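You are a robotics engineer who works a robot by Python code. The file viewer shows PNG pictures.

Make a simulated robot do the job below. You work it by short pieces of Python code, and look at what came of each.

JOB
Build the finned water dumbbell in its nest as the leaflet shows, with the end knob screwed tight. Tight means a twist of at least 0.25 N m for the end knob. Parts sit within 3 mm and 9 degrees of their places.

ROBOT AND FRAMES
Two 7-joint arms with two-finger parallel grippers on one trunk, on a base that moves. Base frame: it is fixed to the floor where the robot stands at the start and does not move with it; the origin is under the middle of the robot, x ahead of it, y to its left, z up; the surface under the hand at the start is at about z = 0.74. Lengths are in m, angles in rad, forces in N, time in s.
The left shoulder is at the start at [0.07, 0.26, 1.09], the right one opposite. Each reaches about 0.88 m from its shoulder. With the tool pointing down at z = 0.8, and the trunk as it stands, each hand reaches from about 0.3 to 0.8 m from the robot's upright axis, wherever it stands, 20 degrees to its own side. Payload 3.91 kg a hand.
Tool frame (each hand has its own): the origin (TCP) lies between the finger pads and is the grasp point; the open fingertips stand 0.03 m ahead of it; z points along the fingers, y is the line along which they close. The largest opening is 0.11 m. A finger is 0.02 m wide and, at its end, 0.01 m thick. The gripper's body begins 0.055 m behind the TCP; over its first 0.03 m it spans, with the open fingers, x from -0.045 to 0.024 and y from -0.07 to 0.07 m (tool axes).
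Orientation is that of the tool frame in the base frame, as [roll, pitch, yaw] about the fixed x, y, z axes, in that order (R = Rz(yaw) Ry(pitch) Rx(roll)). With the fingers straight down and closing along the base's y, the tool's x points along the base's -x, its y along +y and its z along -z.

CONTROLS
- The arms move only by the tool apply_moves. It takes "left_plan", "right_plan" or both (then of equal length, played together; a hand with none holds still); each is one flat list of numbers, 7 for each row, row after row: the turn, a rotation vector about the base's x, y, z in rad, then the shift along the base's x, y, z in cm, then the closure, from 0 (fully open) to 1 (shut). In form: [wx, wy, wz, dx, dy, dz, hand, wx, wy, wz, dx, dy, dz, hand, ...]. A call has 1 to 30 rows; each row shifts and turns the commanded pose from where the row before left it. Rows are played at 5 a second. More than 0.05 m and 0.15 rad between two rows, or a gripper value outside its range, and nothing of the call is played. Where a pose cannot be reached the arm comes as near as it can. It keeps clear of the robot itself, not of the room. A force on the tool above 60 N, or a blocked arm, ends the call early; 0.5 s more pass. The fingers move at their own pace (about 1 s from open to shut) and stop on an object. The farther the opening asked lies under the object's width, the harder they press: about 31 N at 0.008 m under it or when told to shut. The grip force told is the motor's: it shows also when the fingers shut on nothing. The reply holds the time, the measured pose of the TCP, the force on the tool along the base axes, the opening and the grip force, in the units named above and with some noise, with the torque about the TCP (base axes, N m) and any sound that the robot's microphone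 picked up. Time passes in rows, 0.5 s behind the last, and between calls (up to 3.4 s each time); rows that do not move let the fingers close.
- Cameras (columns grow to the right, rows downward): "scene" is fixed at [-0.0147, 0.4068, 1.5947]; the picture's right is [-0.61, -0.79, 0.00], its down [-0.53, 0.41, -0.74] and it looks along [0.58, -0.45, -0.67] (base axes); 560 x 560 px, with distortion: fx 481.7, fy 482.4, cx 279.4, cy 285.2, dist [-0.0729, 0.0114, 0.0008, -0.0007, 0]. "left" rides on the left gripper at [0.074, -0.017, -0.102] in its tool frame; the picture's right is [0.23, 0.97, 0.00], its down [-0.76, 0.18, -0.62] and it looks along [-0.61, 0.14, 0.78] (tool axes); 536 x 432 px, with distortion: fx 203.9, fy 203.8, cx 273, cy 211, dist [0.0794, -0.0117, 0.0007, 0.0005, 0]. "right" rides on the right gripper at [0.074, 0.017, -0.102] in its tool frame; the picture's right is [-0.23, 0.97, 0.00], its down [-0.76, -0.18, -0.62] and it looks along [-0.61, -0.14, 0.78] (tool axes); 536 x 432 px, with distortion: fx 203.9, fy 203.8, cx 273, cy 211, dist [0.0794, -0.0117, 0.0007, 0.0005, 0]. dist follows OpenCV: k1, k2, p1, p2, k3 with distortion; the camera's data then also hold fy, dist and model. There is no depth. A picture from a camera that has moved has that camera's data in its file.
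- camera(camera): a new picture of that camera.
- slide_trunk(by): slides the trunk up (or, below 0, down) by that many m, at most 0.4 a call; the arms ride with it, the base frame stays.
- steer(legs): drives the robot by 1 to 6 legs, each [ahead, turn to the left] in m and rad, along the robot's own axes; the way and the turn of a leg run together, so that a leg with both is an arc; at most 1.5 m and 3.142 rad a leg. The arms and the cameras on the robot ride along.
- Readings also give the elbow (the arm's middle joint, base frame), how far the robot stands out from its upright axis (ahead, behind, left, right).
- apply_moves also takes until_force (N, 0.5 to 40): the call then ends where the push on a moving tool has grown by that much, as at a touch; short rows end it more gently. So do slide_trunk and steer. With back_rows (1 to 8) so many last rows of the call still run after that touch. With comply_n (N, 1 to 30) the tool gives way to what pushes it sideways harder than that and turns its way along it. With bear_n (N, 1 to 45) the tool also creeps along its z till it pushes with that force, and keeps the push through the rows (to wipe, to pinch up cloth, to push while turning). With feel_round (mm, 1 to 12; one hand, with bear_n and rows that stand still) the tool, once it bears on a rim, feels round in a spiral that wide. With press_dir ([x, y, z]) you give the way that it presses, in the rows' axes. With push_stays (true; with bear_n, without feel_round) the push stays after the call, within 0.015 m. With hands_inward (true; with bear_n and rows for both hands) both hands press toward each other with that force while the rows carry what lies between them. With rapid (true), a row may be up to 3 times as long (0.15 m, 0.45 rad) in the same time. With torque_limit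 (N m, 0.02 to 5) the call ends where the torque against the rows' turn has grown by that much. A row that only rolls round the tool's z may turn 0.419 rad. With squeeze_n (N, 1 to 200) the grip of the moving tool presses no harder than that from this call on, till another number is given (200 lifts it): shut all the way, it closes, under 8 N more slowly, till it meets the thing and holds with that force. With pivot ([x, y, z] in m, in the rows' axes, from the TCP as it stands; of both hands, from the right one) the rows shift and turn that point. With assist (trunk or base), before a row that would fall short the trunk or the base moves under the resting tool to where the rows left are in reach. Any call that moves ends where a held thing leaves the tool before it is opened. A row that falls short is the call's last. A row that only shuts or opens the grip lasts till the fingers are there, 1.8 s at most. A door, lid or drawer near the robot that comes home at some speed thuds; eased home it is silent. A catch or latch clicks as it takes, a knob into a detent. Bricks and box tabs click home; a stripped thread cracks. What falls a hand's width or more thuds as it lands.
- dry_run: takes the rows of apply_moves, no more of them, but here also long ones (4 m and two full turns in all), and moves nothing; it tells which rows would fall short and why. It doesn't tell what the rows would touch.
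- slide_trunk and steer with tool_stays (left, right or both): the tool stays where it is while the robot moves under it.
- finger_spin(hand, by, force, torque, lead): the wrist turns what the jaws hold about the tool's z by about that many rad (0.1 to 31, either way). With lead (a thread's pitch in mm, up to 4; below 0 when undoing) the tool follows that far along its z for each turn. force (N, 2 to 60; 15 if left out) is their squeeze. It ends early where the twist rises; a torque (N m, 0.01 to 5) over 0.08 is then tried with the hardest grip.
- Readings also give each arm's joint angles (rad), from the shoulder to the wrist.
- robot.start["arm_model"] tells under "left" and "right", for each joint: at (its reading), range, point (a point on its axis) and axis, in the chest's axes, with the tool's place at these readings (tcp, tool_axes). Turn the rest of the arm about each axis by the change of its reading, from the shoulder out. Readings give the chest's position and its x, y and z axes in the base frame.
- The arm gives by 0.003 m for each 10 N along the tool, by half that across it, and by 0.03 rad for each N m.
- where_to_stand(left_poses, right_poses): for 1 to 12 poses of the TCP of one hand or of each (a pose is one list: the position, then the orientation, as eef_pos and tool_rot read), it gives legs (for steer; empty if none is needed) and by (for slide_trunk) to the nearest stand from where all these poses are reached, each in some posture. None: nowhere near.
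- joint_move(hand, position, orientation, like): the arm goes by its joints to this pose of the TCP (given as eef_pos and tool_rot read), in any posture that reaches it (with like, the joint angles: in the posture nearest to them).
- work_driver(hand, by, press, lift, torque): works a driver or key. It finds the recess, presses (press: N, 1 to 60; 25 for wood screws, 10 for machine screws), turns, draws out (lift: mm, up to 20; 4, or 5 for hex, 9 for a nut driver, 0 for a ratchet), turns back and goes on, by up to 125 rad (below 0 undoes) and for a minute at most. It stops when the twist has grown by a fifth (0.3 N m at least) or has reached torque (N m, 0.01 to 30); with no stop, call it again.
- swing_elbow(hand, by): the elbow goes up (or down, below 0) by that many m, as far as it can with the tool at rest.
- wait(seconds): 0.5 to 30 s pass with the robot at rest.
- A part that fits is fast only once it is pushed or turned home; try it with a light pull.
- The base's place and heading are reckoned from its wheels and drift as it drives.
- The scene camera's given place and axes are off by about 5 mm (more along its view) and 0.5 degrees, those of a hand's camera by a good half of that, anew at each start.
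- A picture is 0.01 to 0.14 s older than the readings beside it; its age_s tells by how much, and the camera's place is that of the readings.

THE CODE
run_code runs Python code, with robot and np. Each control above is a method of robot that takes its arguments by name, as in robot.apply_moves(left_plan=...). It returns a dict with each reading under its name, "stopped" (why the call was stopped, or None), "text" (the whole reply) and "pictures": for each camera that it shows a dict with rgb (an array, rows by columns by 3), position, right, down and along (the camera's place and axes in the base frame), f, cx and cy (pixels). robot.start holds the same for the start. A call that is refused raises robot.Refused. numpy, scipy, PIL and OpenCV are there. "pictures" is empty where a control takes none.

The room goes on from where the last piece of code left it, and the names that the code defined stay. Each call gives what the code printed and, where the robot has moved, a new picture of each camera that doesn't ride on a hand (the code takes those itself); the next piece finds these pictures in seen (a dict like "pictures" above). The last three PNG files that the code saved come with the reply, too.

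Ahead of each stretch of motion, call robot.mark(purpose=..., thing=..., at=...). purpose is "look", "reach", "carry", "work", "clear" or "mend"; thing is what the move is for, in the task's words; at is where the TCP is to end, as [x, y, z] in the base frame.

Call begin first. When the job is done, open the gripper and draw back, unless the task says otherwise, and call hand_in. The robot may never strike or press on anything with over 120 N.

Request:
begin()

```text
The code runs in /workdir/runs/start0.
clock: 0.0
left_eef_pos: [0.4396, 0.4039, 1.0382]
left_tool_rot: [3.14, 0.0, 3.141]
left_contact_force: [0.7, -0.1, 0.2]
left_torque: [-0.01, 0.03, 0.0]
left_width: 0.1099
left_finger_force: 0.1
left_joint angles: [-0.421, 2.395, 0.539, 1.986, -1.187, 0.644, 2.513]
left_elbow: [0.2126, 0.5051, 1.3408]
right_eef_pos: [0.4236, -0.4703, 1.0502]
right_tool_rot: [-3.141, -0.001, 3.14]
right_contact_force: [0.7, 0.9, 0.1]
right_torque: [0.01, -0.01, -0.01]
right_width: 0.11
right_finger_force: 0.1
right_joint angles: [-0.319, 2.332, 0.393, 1.894, -1.272, 0.658, 2.274]
right_elbow: [0.1813, -0.5237, 1.3402]
trunk travel left (down, up): [-0.6, 0.34]
robot x, y, heading: [-0.0009, -0.0028, 0.003]
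stands out: [0.492, 0.284, 0.589, 0.61]
chest position: [0.0007, -0.0002, 1.0915]
chest axes: [[1.0, 0.0, -0.0001], [0.0, 1.0, 0.0], [0.0001, 0.0, 1.0]]
at 0 s; pictures: scene
```

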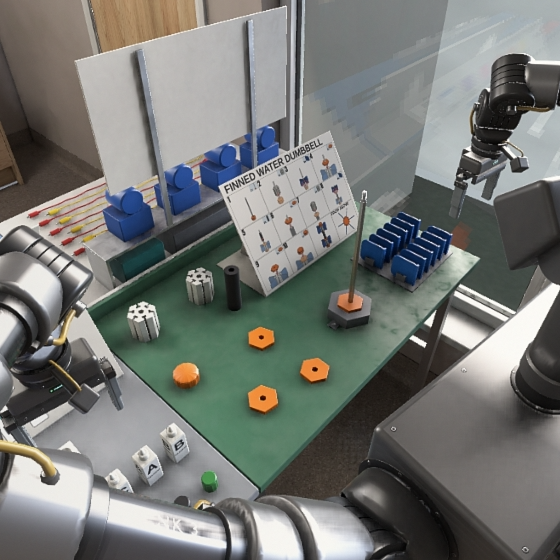

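```python
from PIL import Image
import cv2, json
print(robot.start.keys())
print(robot.start['arm_model'])
pics={}
for c in ['scene','left','right']:
    r=robot.camera(camera=c)
    p=r['pictures'][c]
    pics[c]=p
    print(c,{k:v for k,v in p.items() if k!='rgb'})
Image.fromarray(pics['scene']['rgb']).resize((1680,1680),Image.LANCZOS).save('s.png')
Image.fromarray(pics['left']['rgb']).resize((1072,864),Image.LANCZOS).save('l.png')
Image.fromarray(pics['right']['rgb']).resize((1072,864),Image.LANCZOS).save('r.png')
```

```text
dict_keys(['stopped', 'text', 'clock', 'left_eef_pos', 'left_tool_rot', 'left_contact_force', 'left_torque', 'left_width', 'left_finger_force', 'left_joint angles', 'left_elbow', 'right_eef_pos', 'right_tool_rot', 'right_contact_force', 'right_torque', 'right_width', 'right_finger_force', 'right_joint angles', 'right_elbow', 'trunk travel left (down, up)', 'robot x, y, heading', 'stands out', 'chest position', 'chest axes', 'pictures', 'arm_model'])
{'left': {'at': [-0.42115, 2.39477, 0.53896, 1.98549, -1.18682, 0.64333, 2.51397], 'range': [[-1.15192, 2.96706], [-0.40143, 2.56563], [-2.56563, 2.56563], [0.03491, 2.51327], [-1.46608, 1.46608], [-2.00713, 2.00713], [-3.00197, 3.00197]], 'point': [[0.0699, 0.1878, 0.0001], [0.0699, 0.2602, 0.0001], [0.1039, 0.3373, 0.0761], [0.2121, 0.5055, 0.2525], [0.4007, 0.3766, 0.2016], [0.4384, 0.4039, 0.1395], [0.4384, 0.4039, 0.0845]], 'axis': [[0.0, -1.0, 0.0], [0.9127, 0.0, -0.4087], [-0.3, -0.6793, -0.6698], [0.2302, 0.6298, -0.7419], [-0.6476, -0.4699, -0.5999], [-0.5872, 0.8094, -0.0001], [-0.0001, 0.0, 1.0]], 'slides': [False, False, False, False, False, False, False], 'tcp': [0.4384, 0.4039, -0.0505], 'tool_axes': [[-1.0, 0.0, -0.0001], [0.0, 1.0, 0.0], [0.0001, 0.0, -1.0]]}, 'right': {'at': [-0.31887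, 2.33124, 0.3927, 1.89403, -1.27165, 0.65869, 2.27469], 'range': [[-1.15192, 2.96706], [-0.40143, 2.56563], [-2.56563, 2.56563], [0.03491, 2.51327], [-1.46608, 1.46608], [-2.00713, 2.00713], [-3.00197, 3.00197]], 'point': [[0.0699, -0.1878, 0.0001], [0.0699, -0.2601, 0.0001], [0.0944, -0.3424, 0.0744], [0.1815, -0.5261, 0.247], [0.3936, -0.4333, 0.2119], [0.4243, -0.4696, 0.1506], [0.4243, -0.4696, 0.0956]], 'axis': [[0.0, -1.0, 0.0], [-0.9496, 0.0, 0.3134], [0.216, -0.7245, 0.6546], [-0.1537, 0.6368, 0.7556], [0.5111, -0.6032, 0.6123], [0.7628, 0.6466, 0.0002], [0.0003, -0.0001, -1.0]], 'slides': [False, False, False, False, False, False, False], 'tcp': [0.4244, -0.4696, -0.0394], 'tool_axes': [[-1.0, 0.0008, -0.0003], [0.0008, 1.0, -0.0001], [0.0003, -0.0001, -1.0]]}}
scene {'position': array([-0.0147,  0.4068,  1.5947]), 'right': array([-0.6147, -0.7887,  0.    ]), 'down': array([-0.5308,  0.4137, -0.7397]), 'along': array([ 0.5834, -0.4547, -0.673 ]), 'f': 481.7, 'cx': 279.4, 'cy': 285.2, 'fy': 482.4, 'dist': array([-0.0729,  0.0114,  0.0008, -0.0007,  0.    ]), 'model': 'radial', 'age_s': 0.038}
left {'position': array([0.3652, 0.3868, 1.1414]), 'right': array([-2.266e-01,  9.740e-01,  4.000e-04]), 'down': array([0.762 , 0.1769, 0.623 ]), 'along': array([ 0.6067,  0.1415, -0.7823]), 'f': 203.9, 'cx': 273.0, 'cy': 211.0, 'fy': 203.8, 'dist': array([ 0.0794, -0.0117,  0.0007,  0.0005,  0.    ]), 'model': 'radial', 'age_s': 0.04}
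right {'position': array([ 0.3507, -0.4523,  1.1538]), 'right': array([ 0.2274,  0.9739, -0.0016]), 'down': array([ 0.7599, -0.1763,  0.6257]), 'along': array([ 0.6091, -0.1435, -0.7801]), 'f': 203.9, 'cx': 273.0, 'cy': 211.0, 'fy': 203.8, 'dist': array([ 0.0794, -0.0117,  0.0007,  0.0005,  0.    ]), 'model': 'radial', 'age_s': 0.028}
at 0 s; pictures: s.png, l.png, r.png
```

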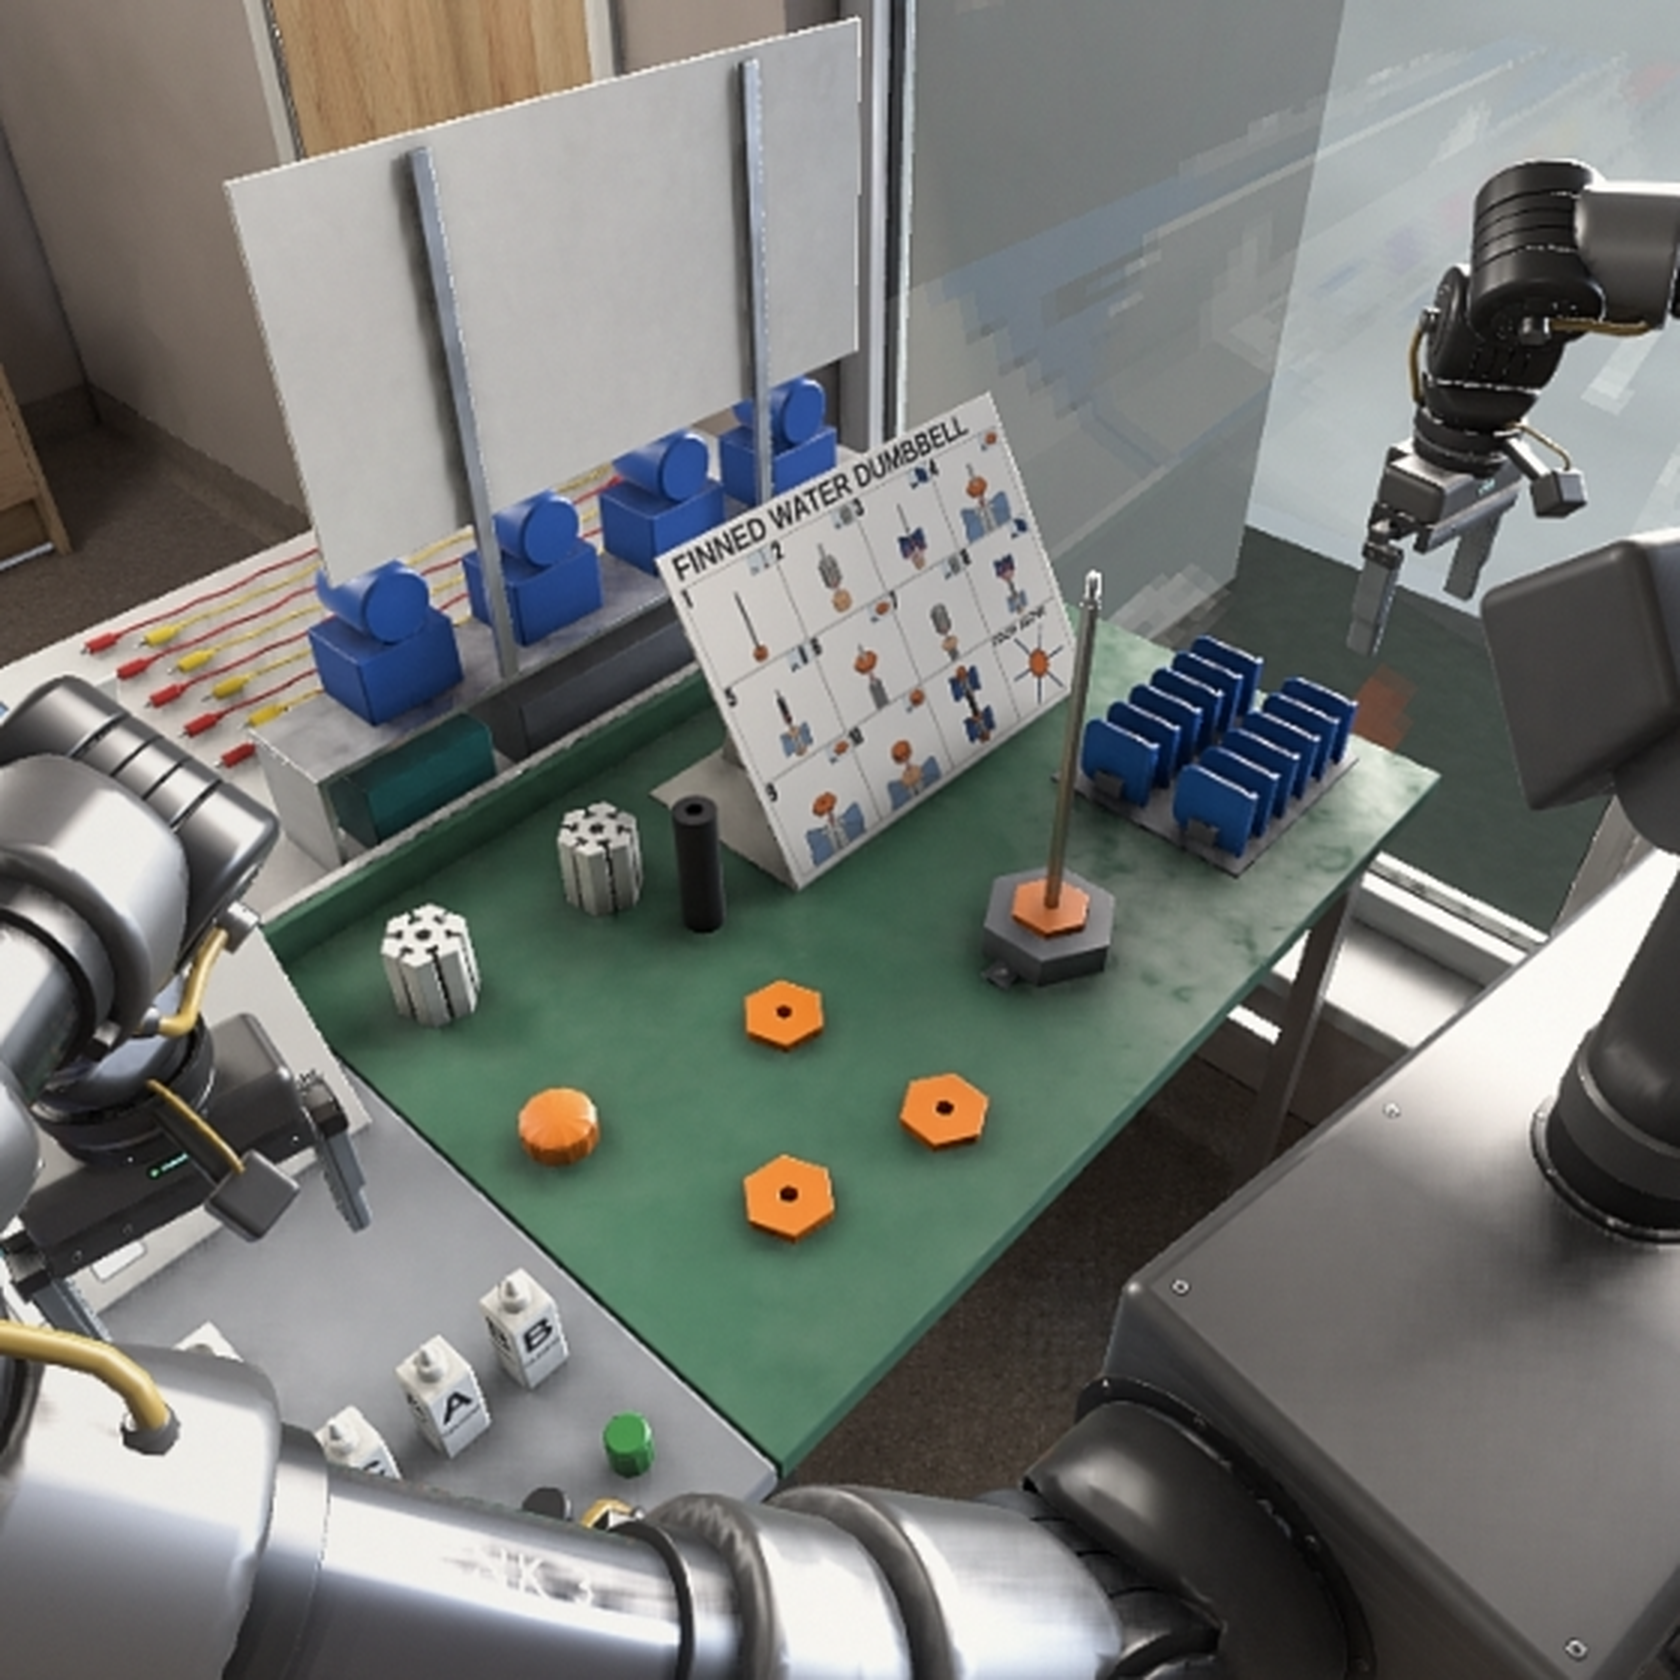

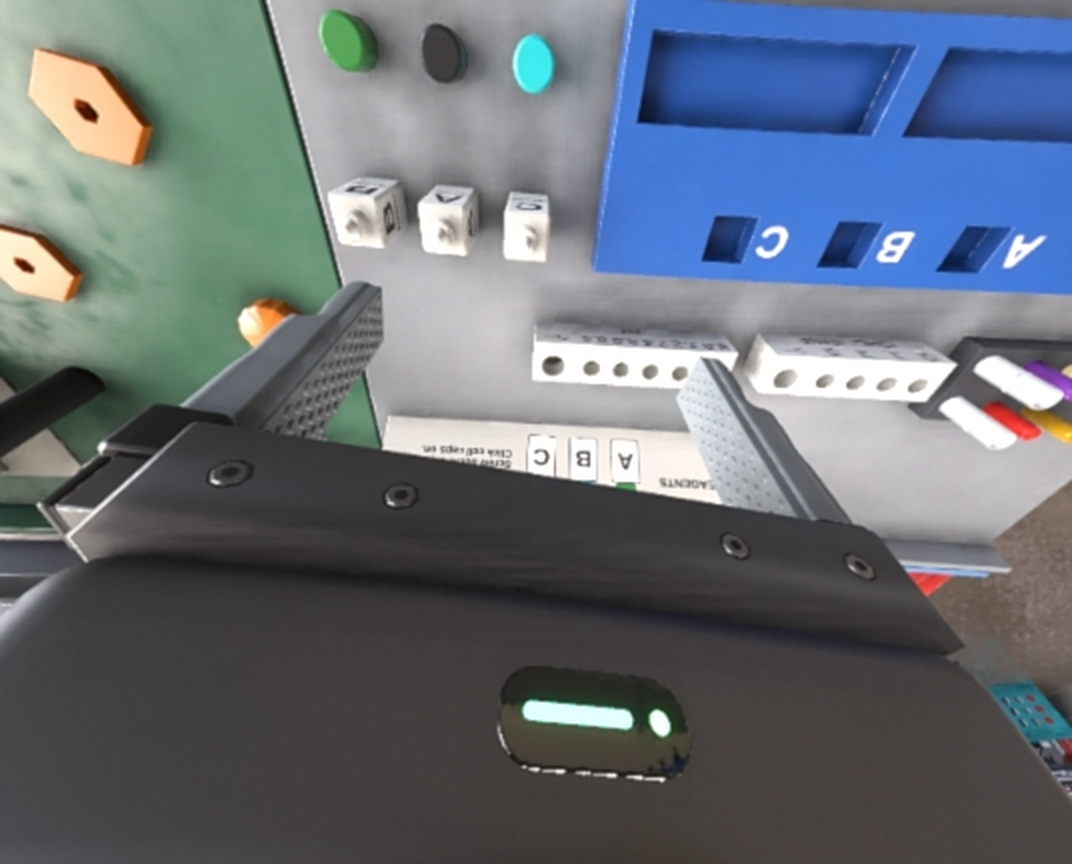

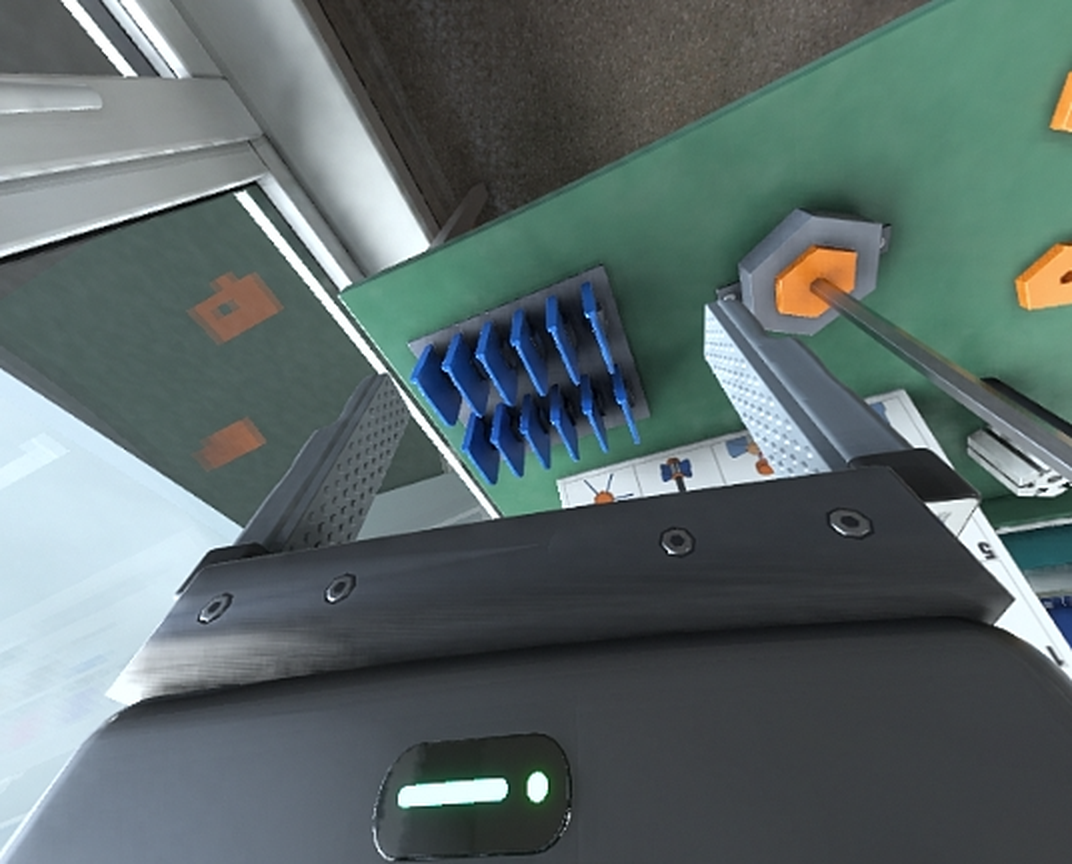

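```python
def avg(c,n=8):
    acc=None
    for i in range(n):
        p=robot.camera(camera=c)['pictures'][c]
        acc=p['rgb'].astype(float) if acc is None else acc+p['rgb']
    p=dict(p); p['rgb']=np.clip(acc/n,0,255).round().astype(np.uint8); p['rgbf']=acc/n
    return p
S0=avg('scene',16)
src=np.float32([[657,558],[990,393],[1078,660],[800,888]])/3-0.333
# actual corners
src=np.float32([[657,558],[990,393],[1088,684],[800,888]])/3-0.333
dst=np.float32([[50,50],[1550,50],[1550,1250],[50,1250]])
H=cv2.getPerspectiveTransform(src,dst)
w=cv2.warpPerspective(S0['rgb'],H,(1600,1300),flags=cv2.INTER_LANCZOS4)
Image.fromarray(w).save('leaf.png')
def crop(p,x0,y0,x1,y1,s,name=None):
    im=Image.fromarray(p['rgb']).crop((x0,y0,x1,y1)).resize((int((x1-x0)*s),int((y1-y0)*s)),Image.LANCZOS)
    if name: im.save(name)
    return im
crop(S0,210,120,380,305,8,'leaf2.png')
```

```text
at 0 s; pictures: leaf.png, leaf2.png
```

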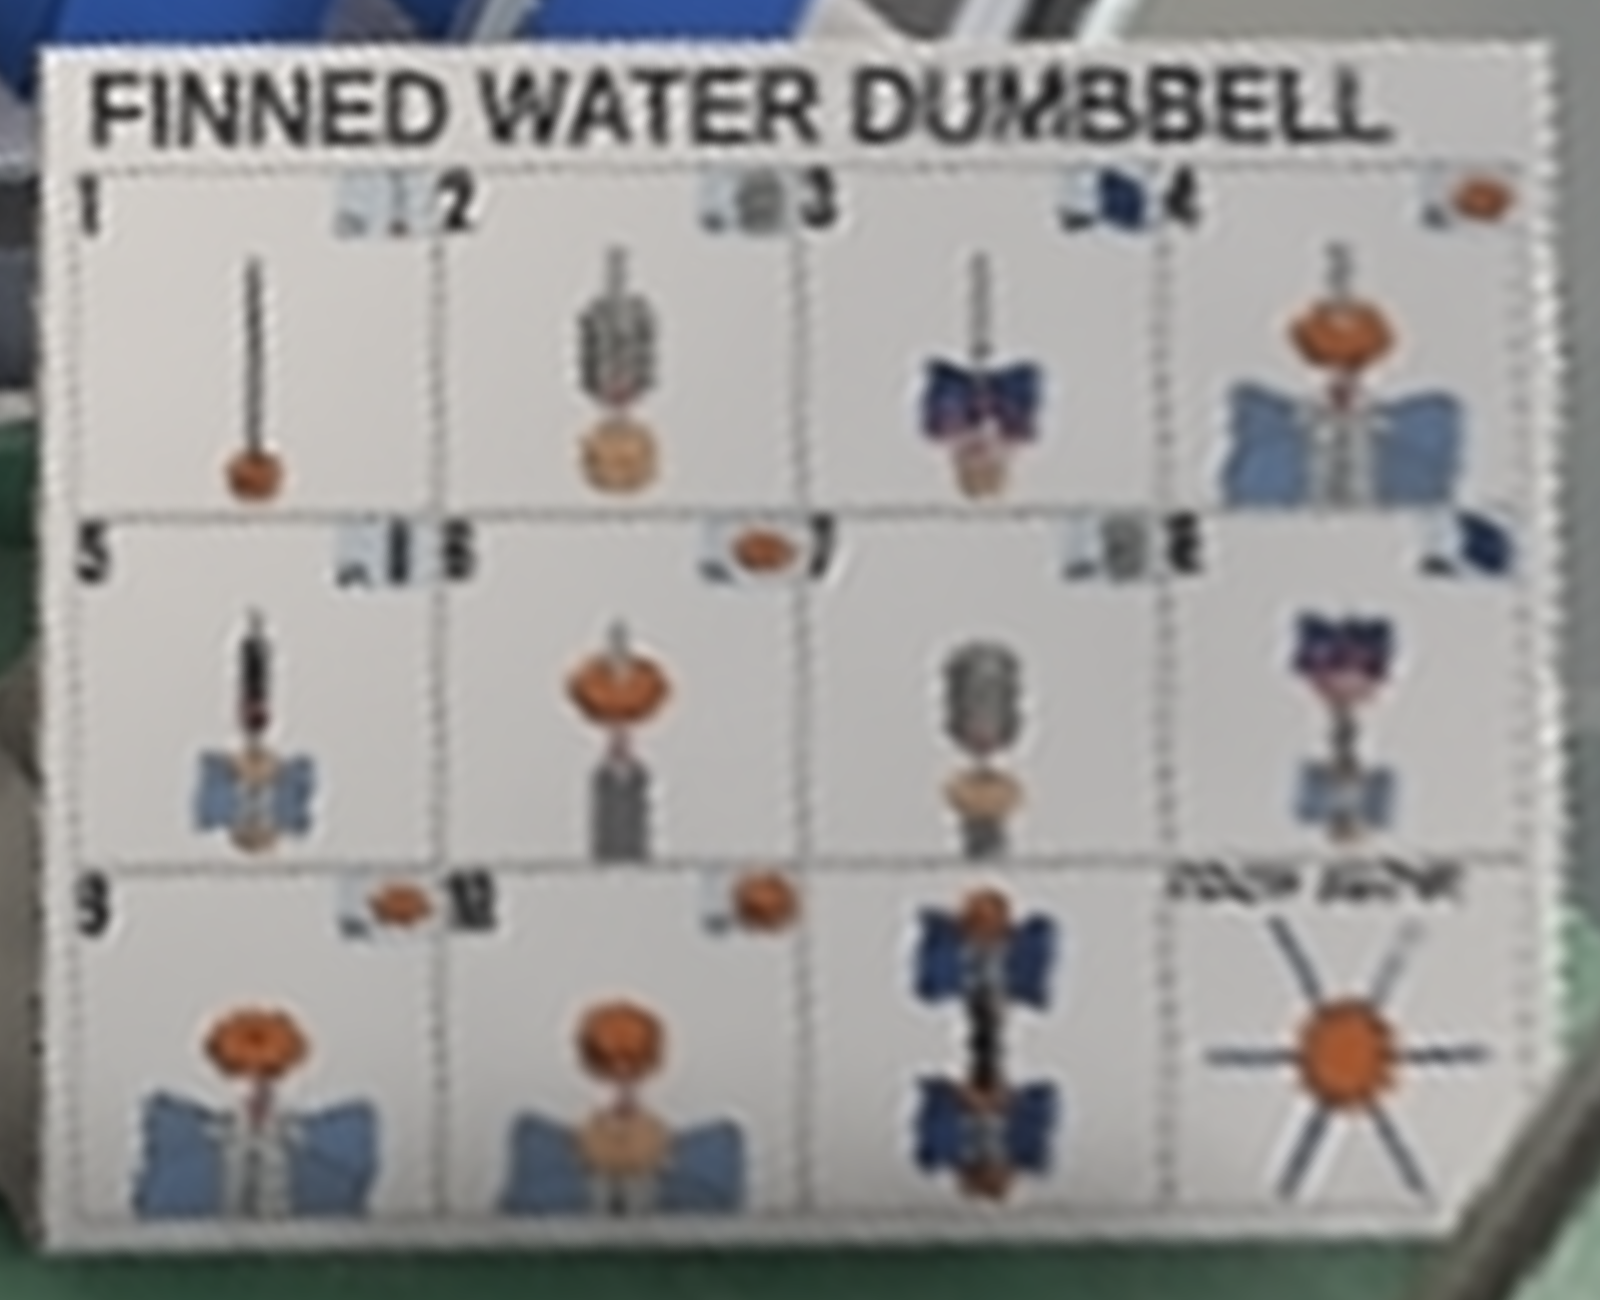

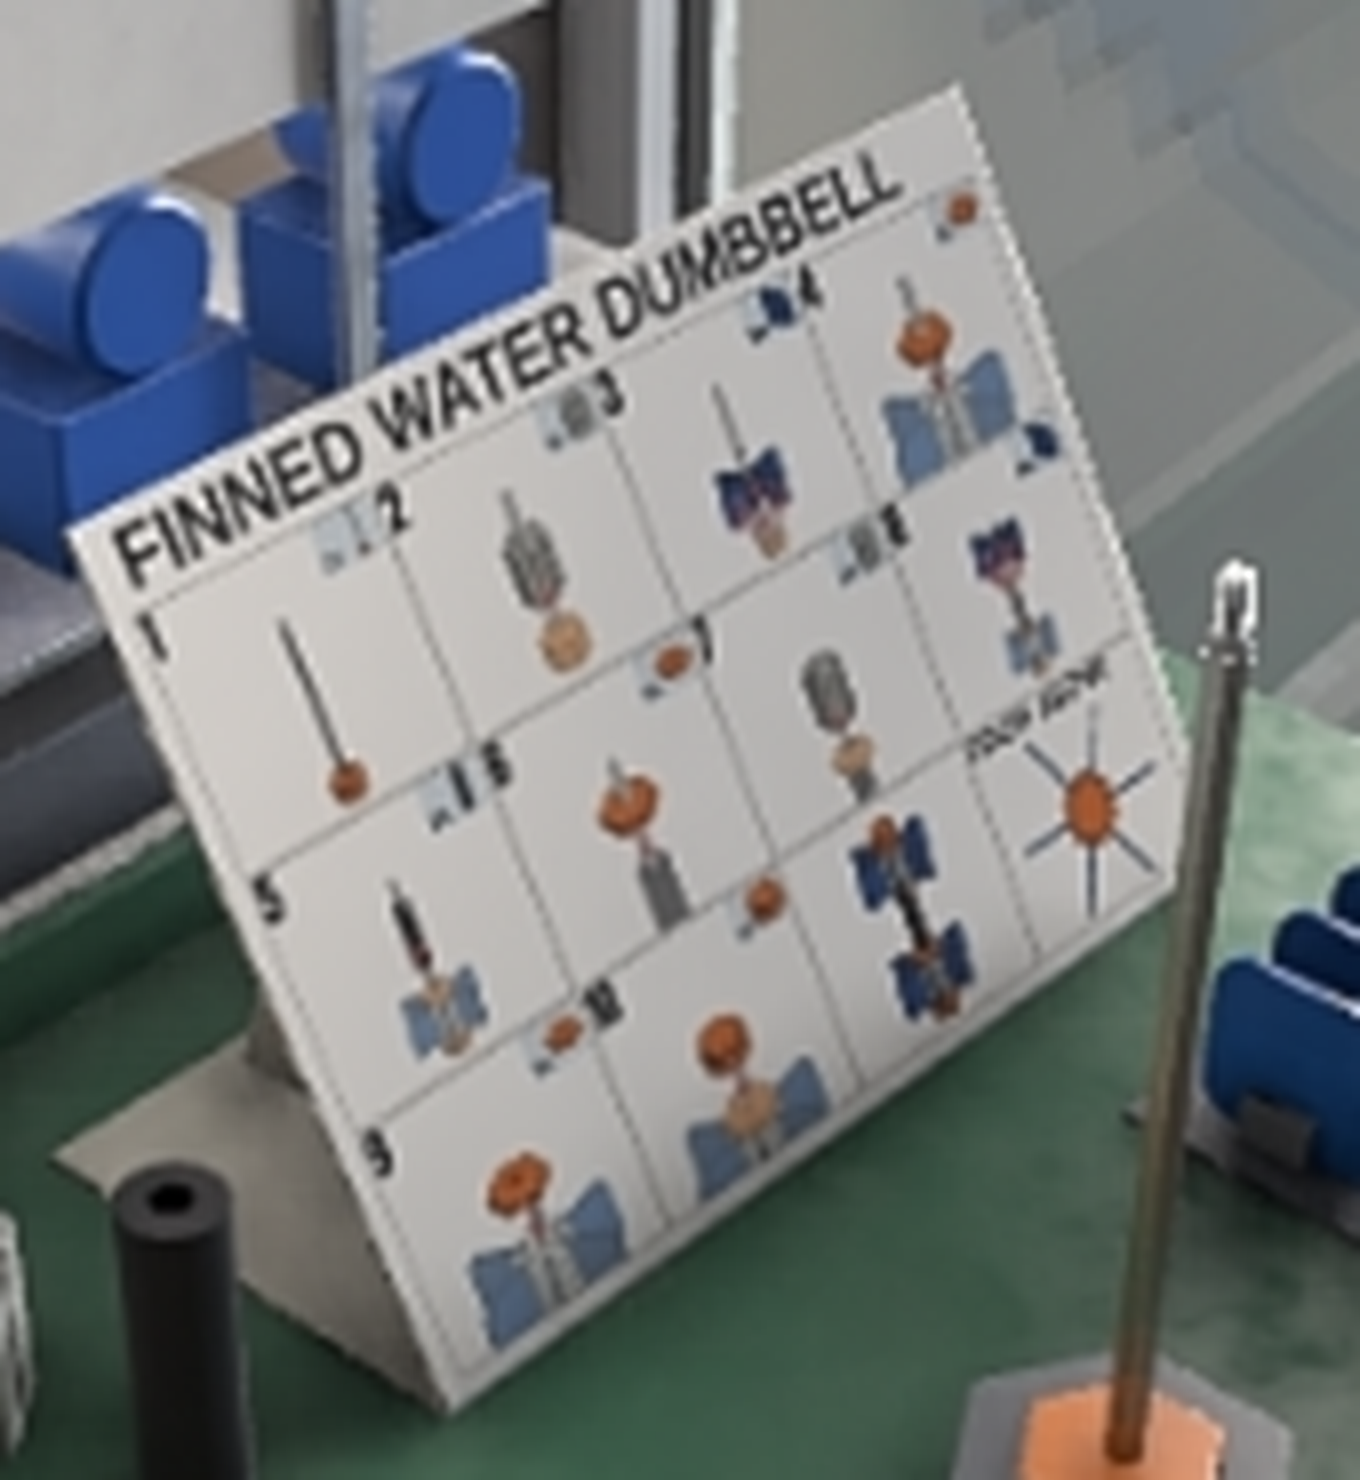

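```python
crop(S0,115,250,255,355,11,'a.png')
crop(S0,320,180,470,340,9,'b.png')
crop(S0,160,315,340,425,9,'c.png')
```

```text
at 0 s; pictures: a.png, b.png, c.png
```

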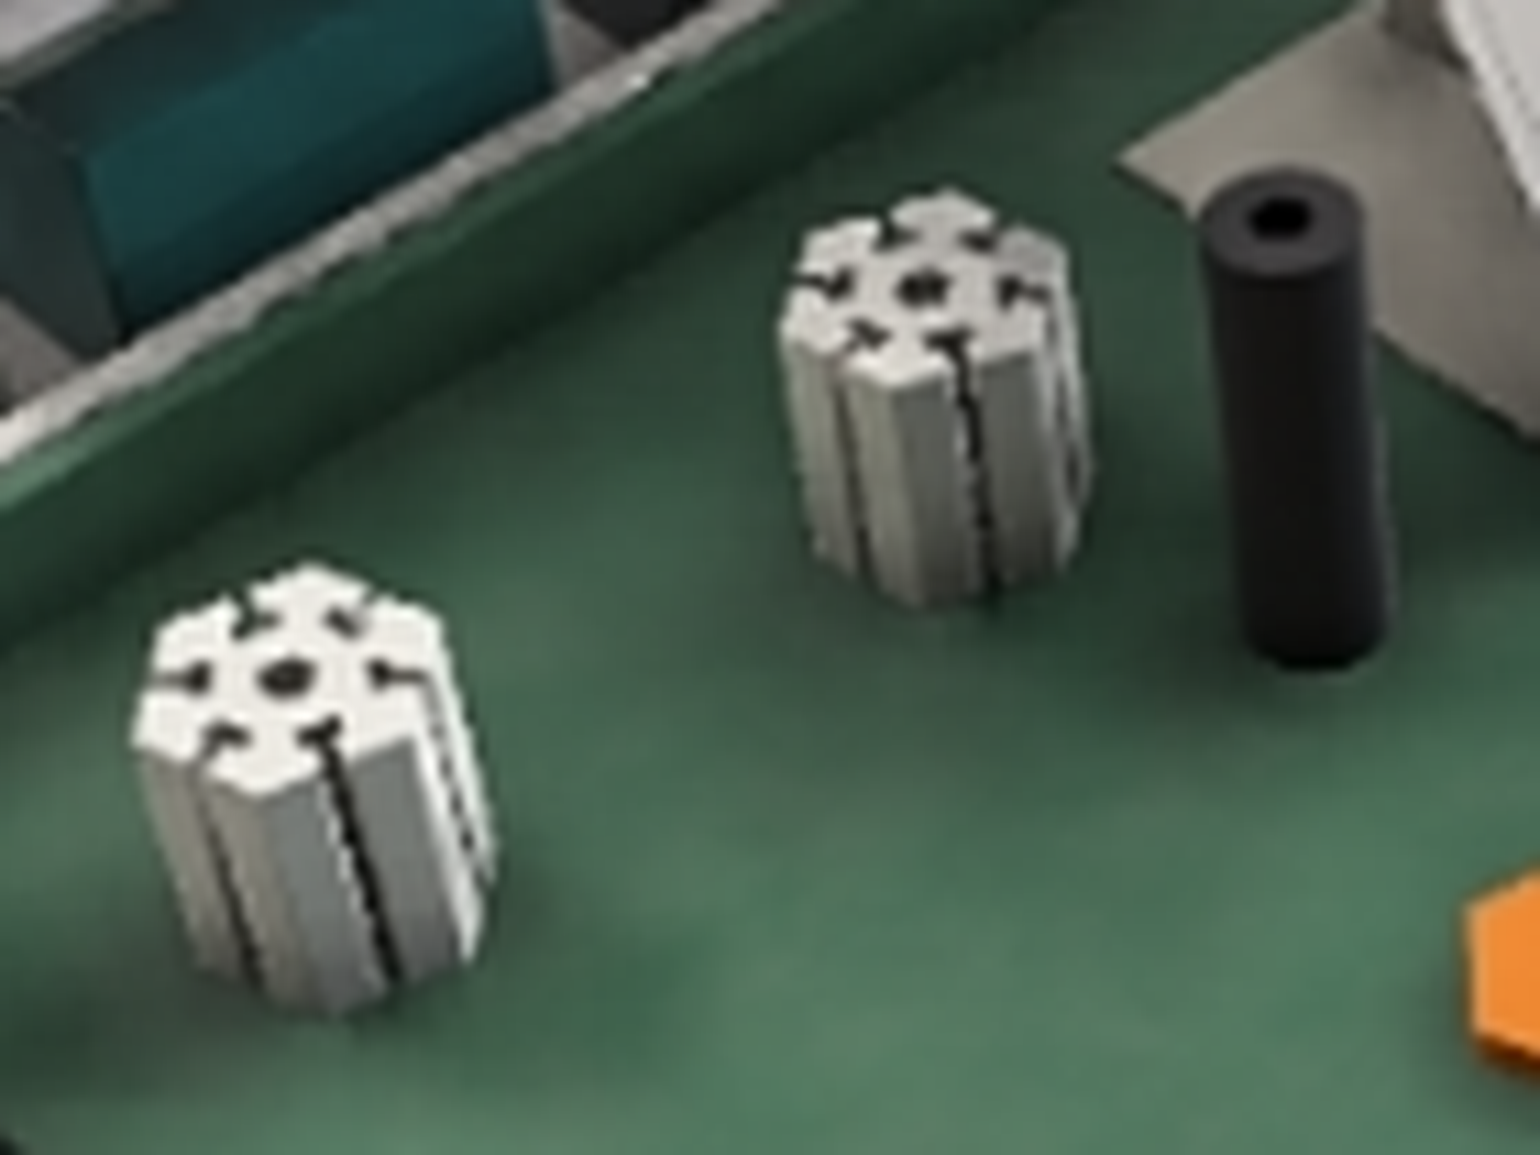

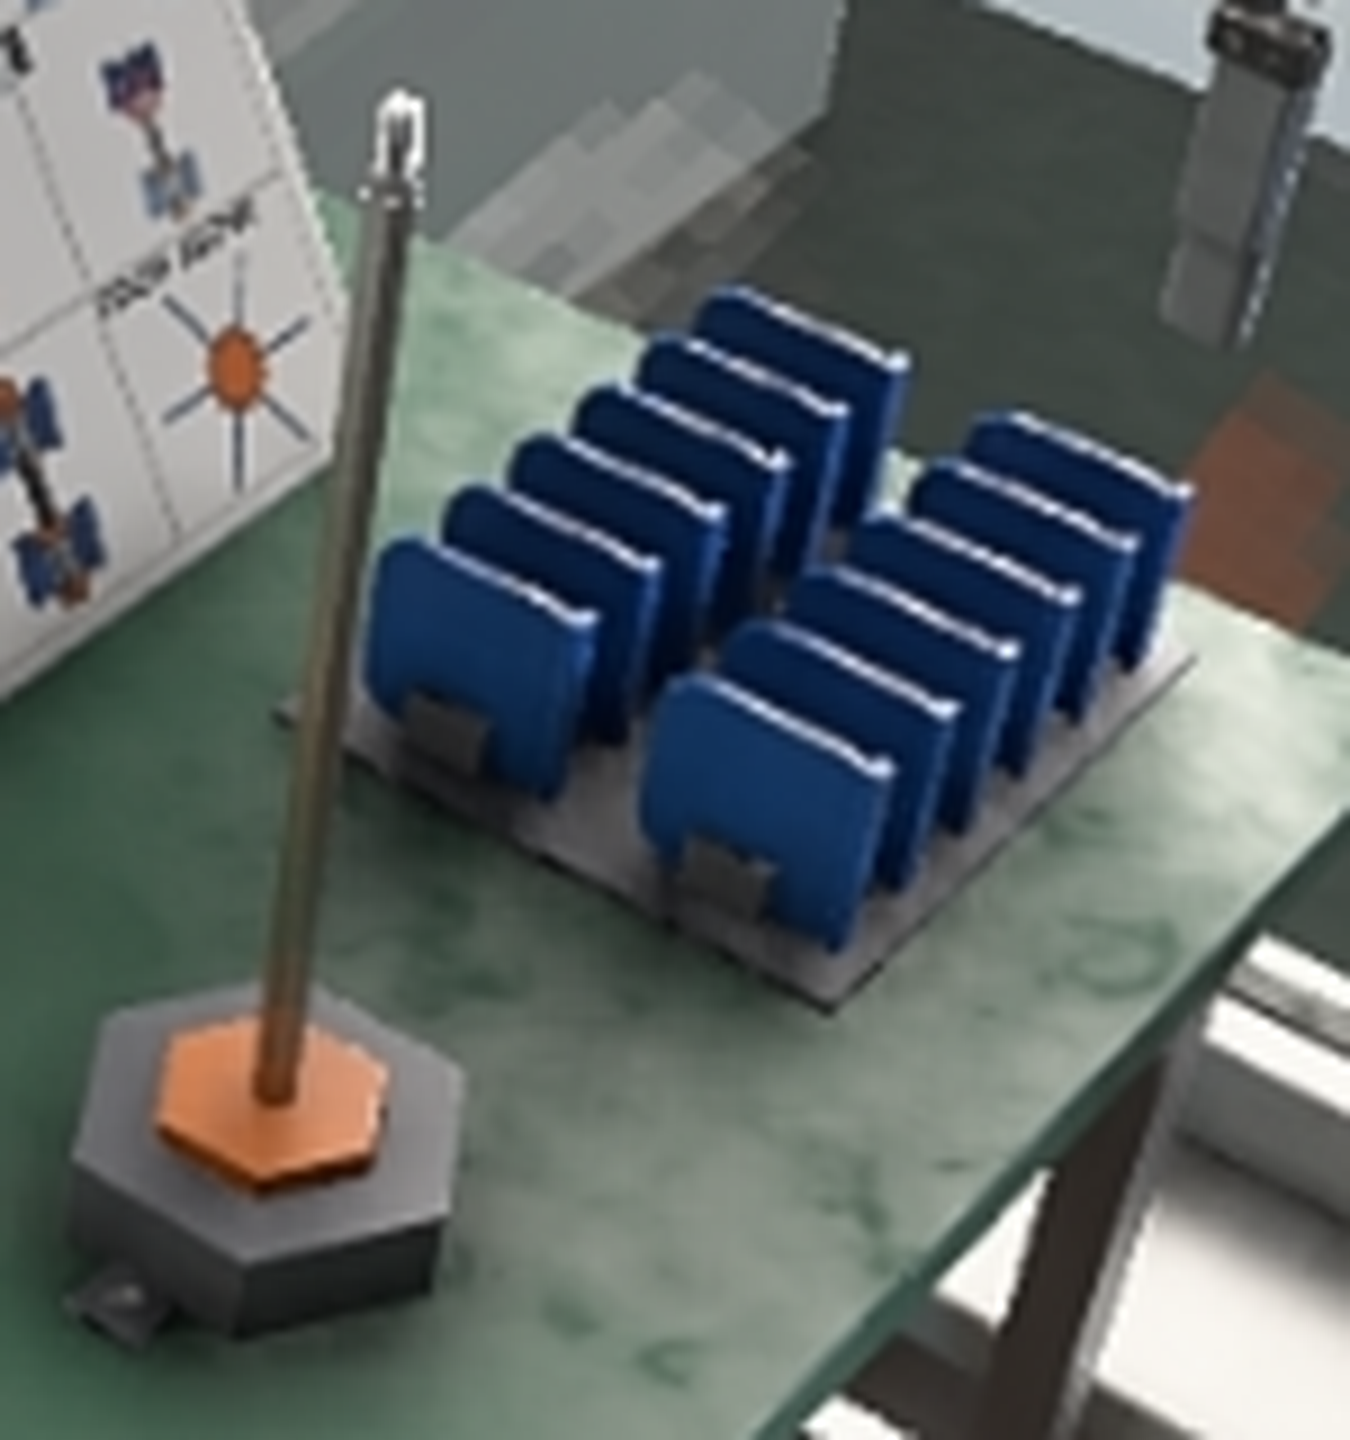

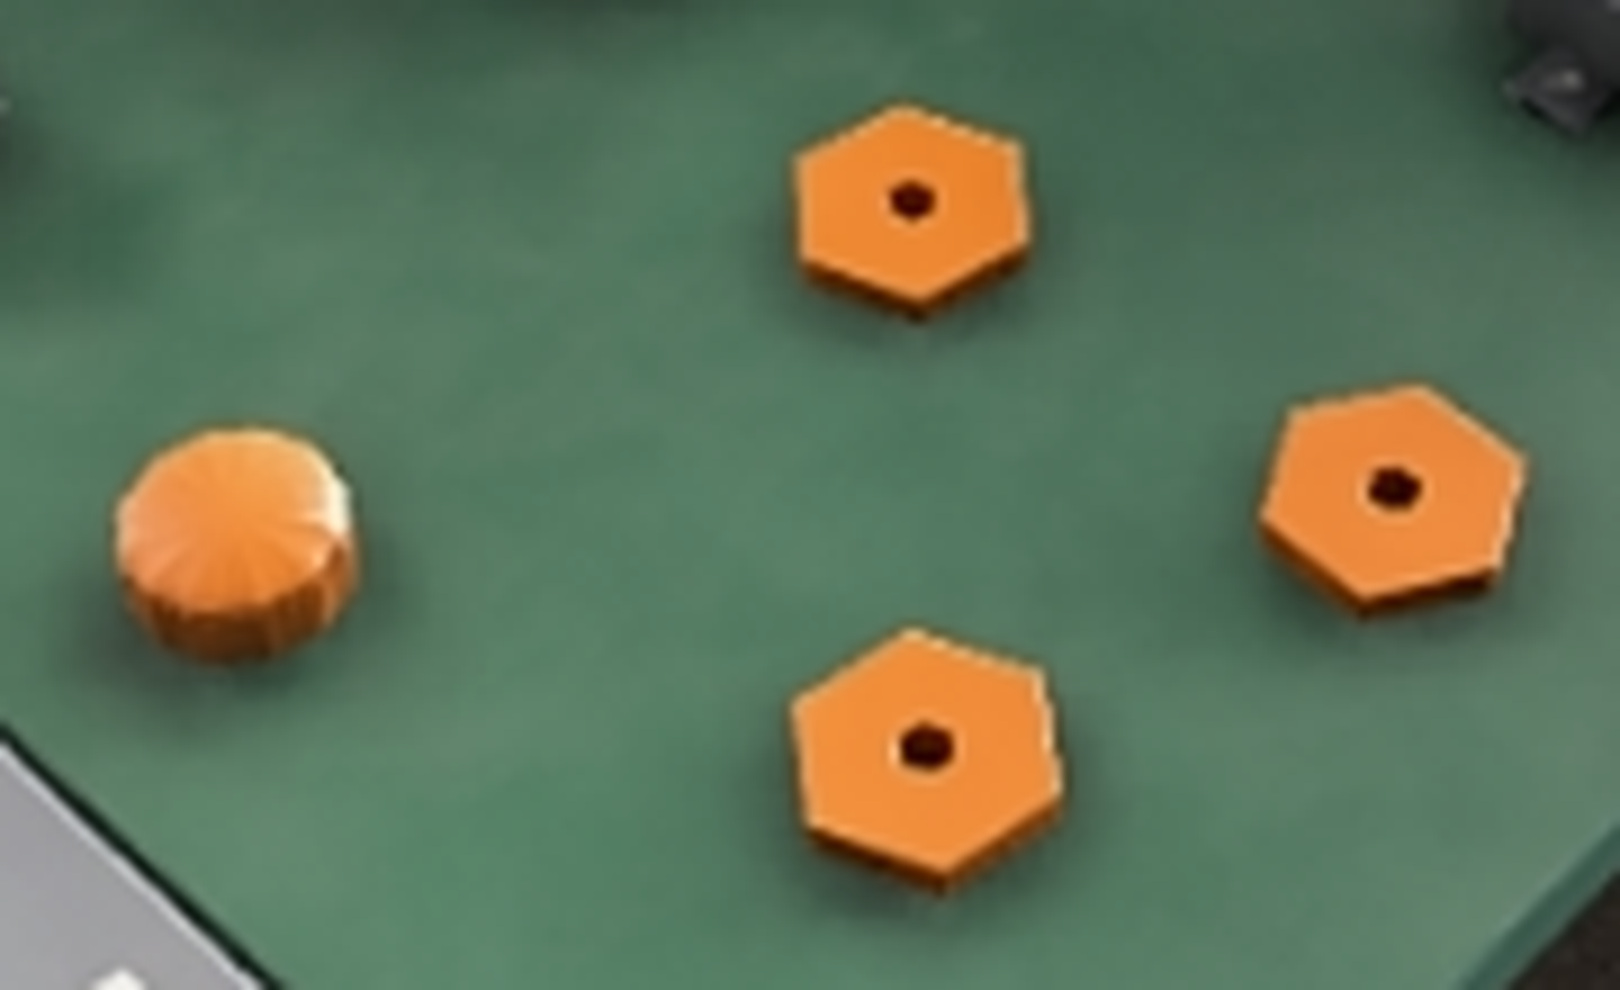

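```python
R0=avg('right',12); L0=avg('left',12)
crop(R0,195,120,335,255,11,'a.png')
crop(R0,340,90,536,260,8,'b.png')
crop(L0,0,0,170,240,6,'c.png')
```

```text
at 0 s; pictures: a.png, b.png, c.png
```

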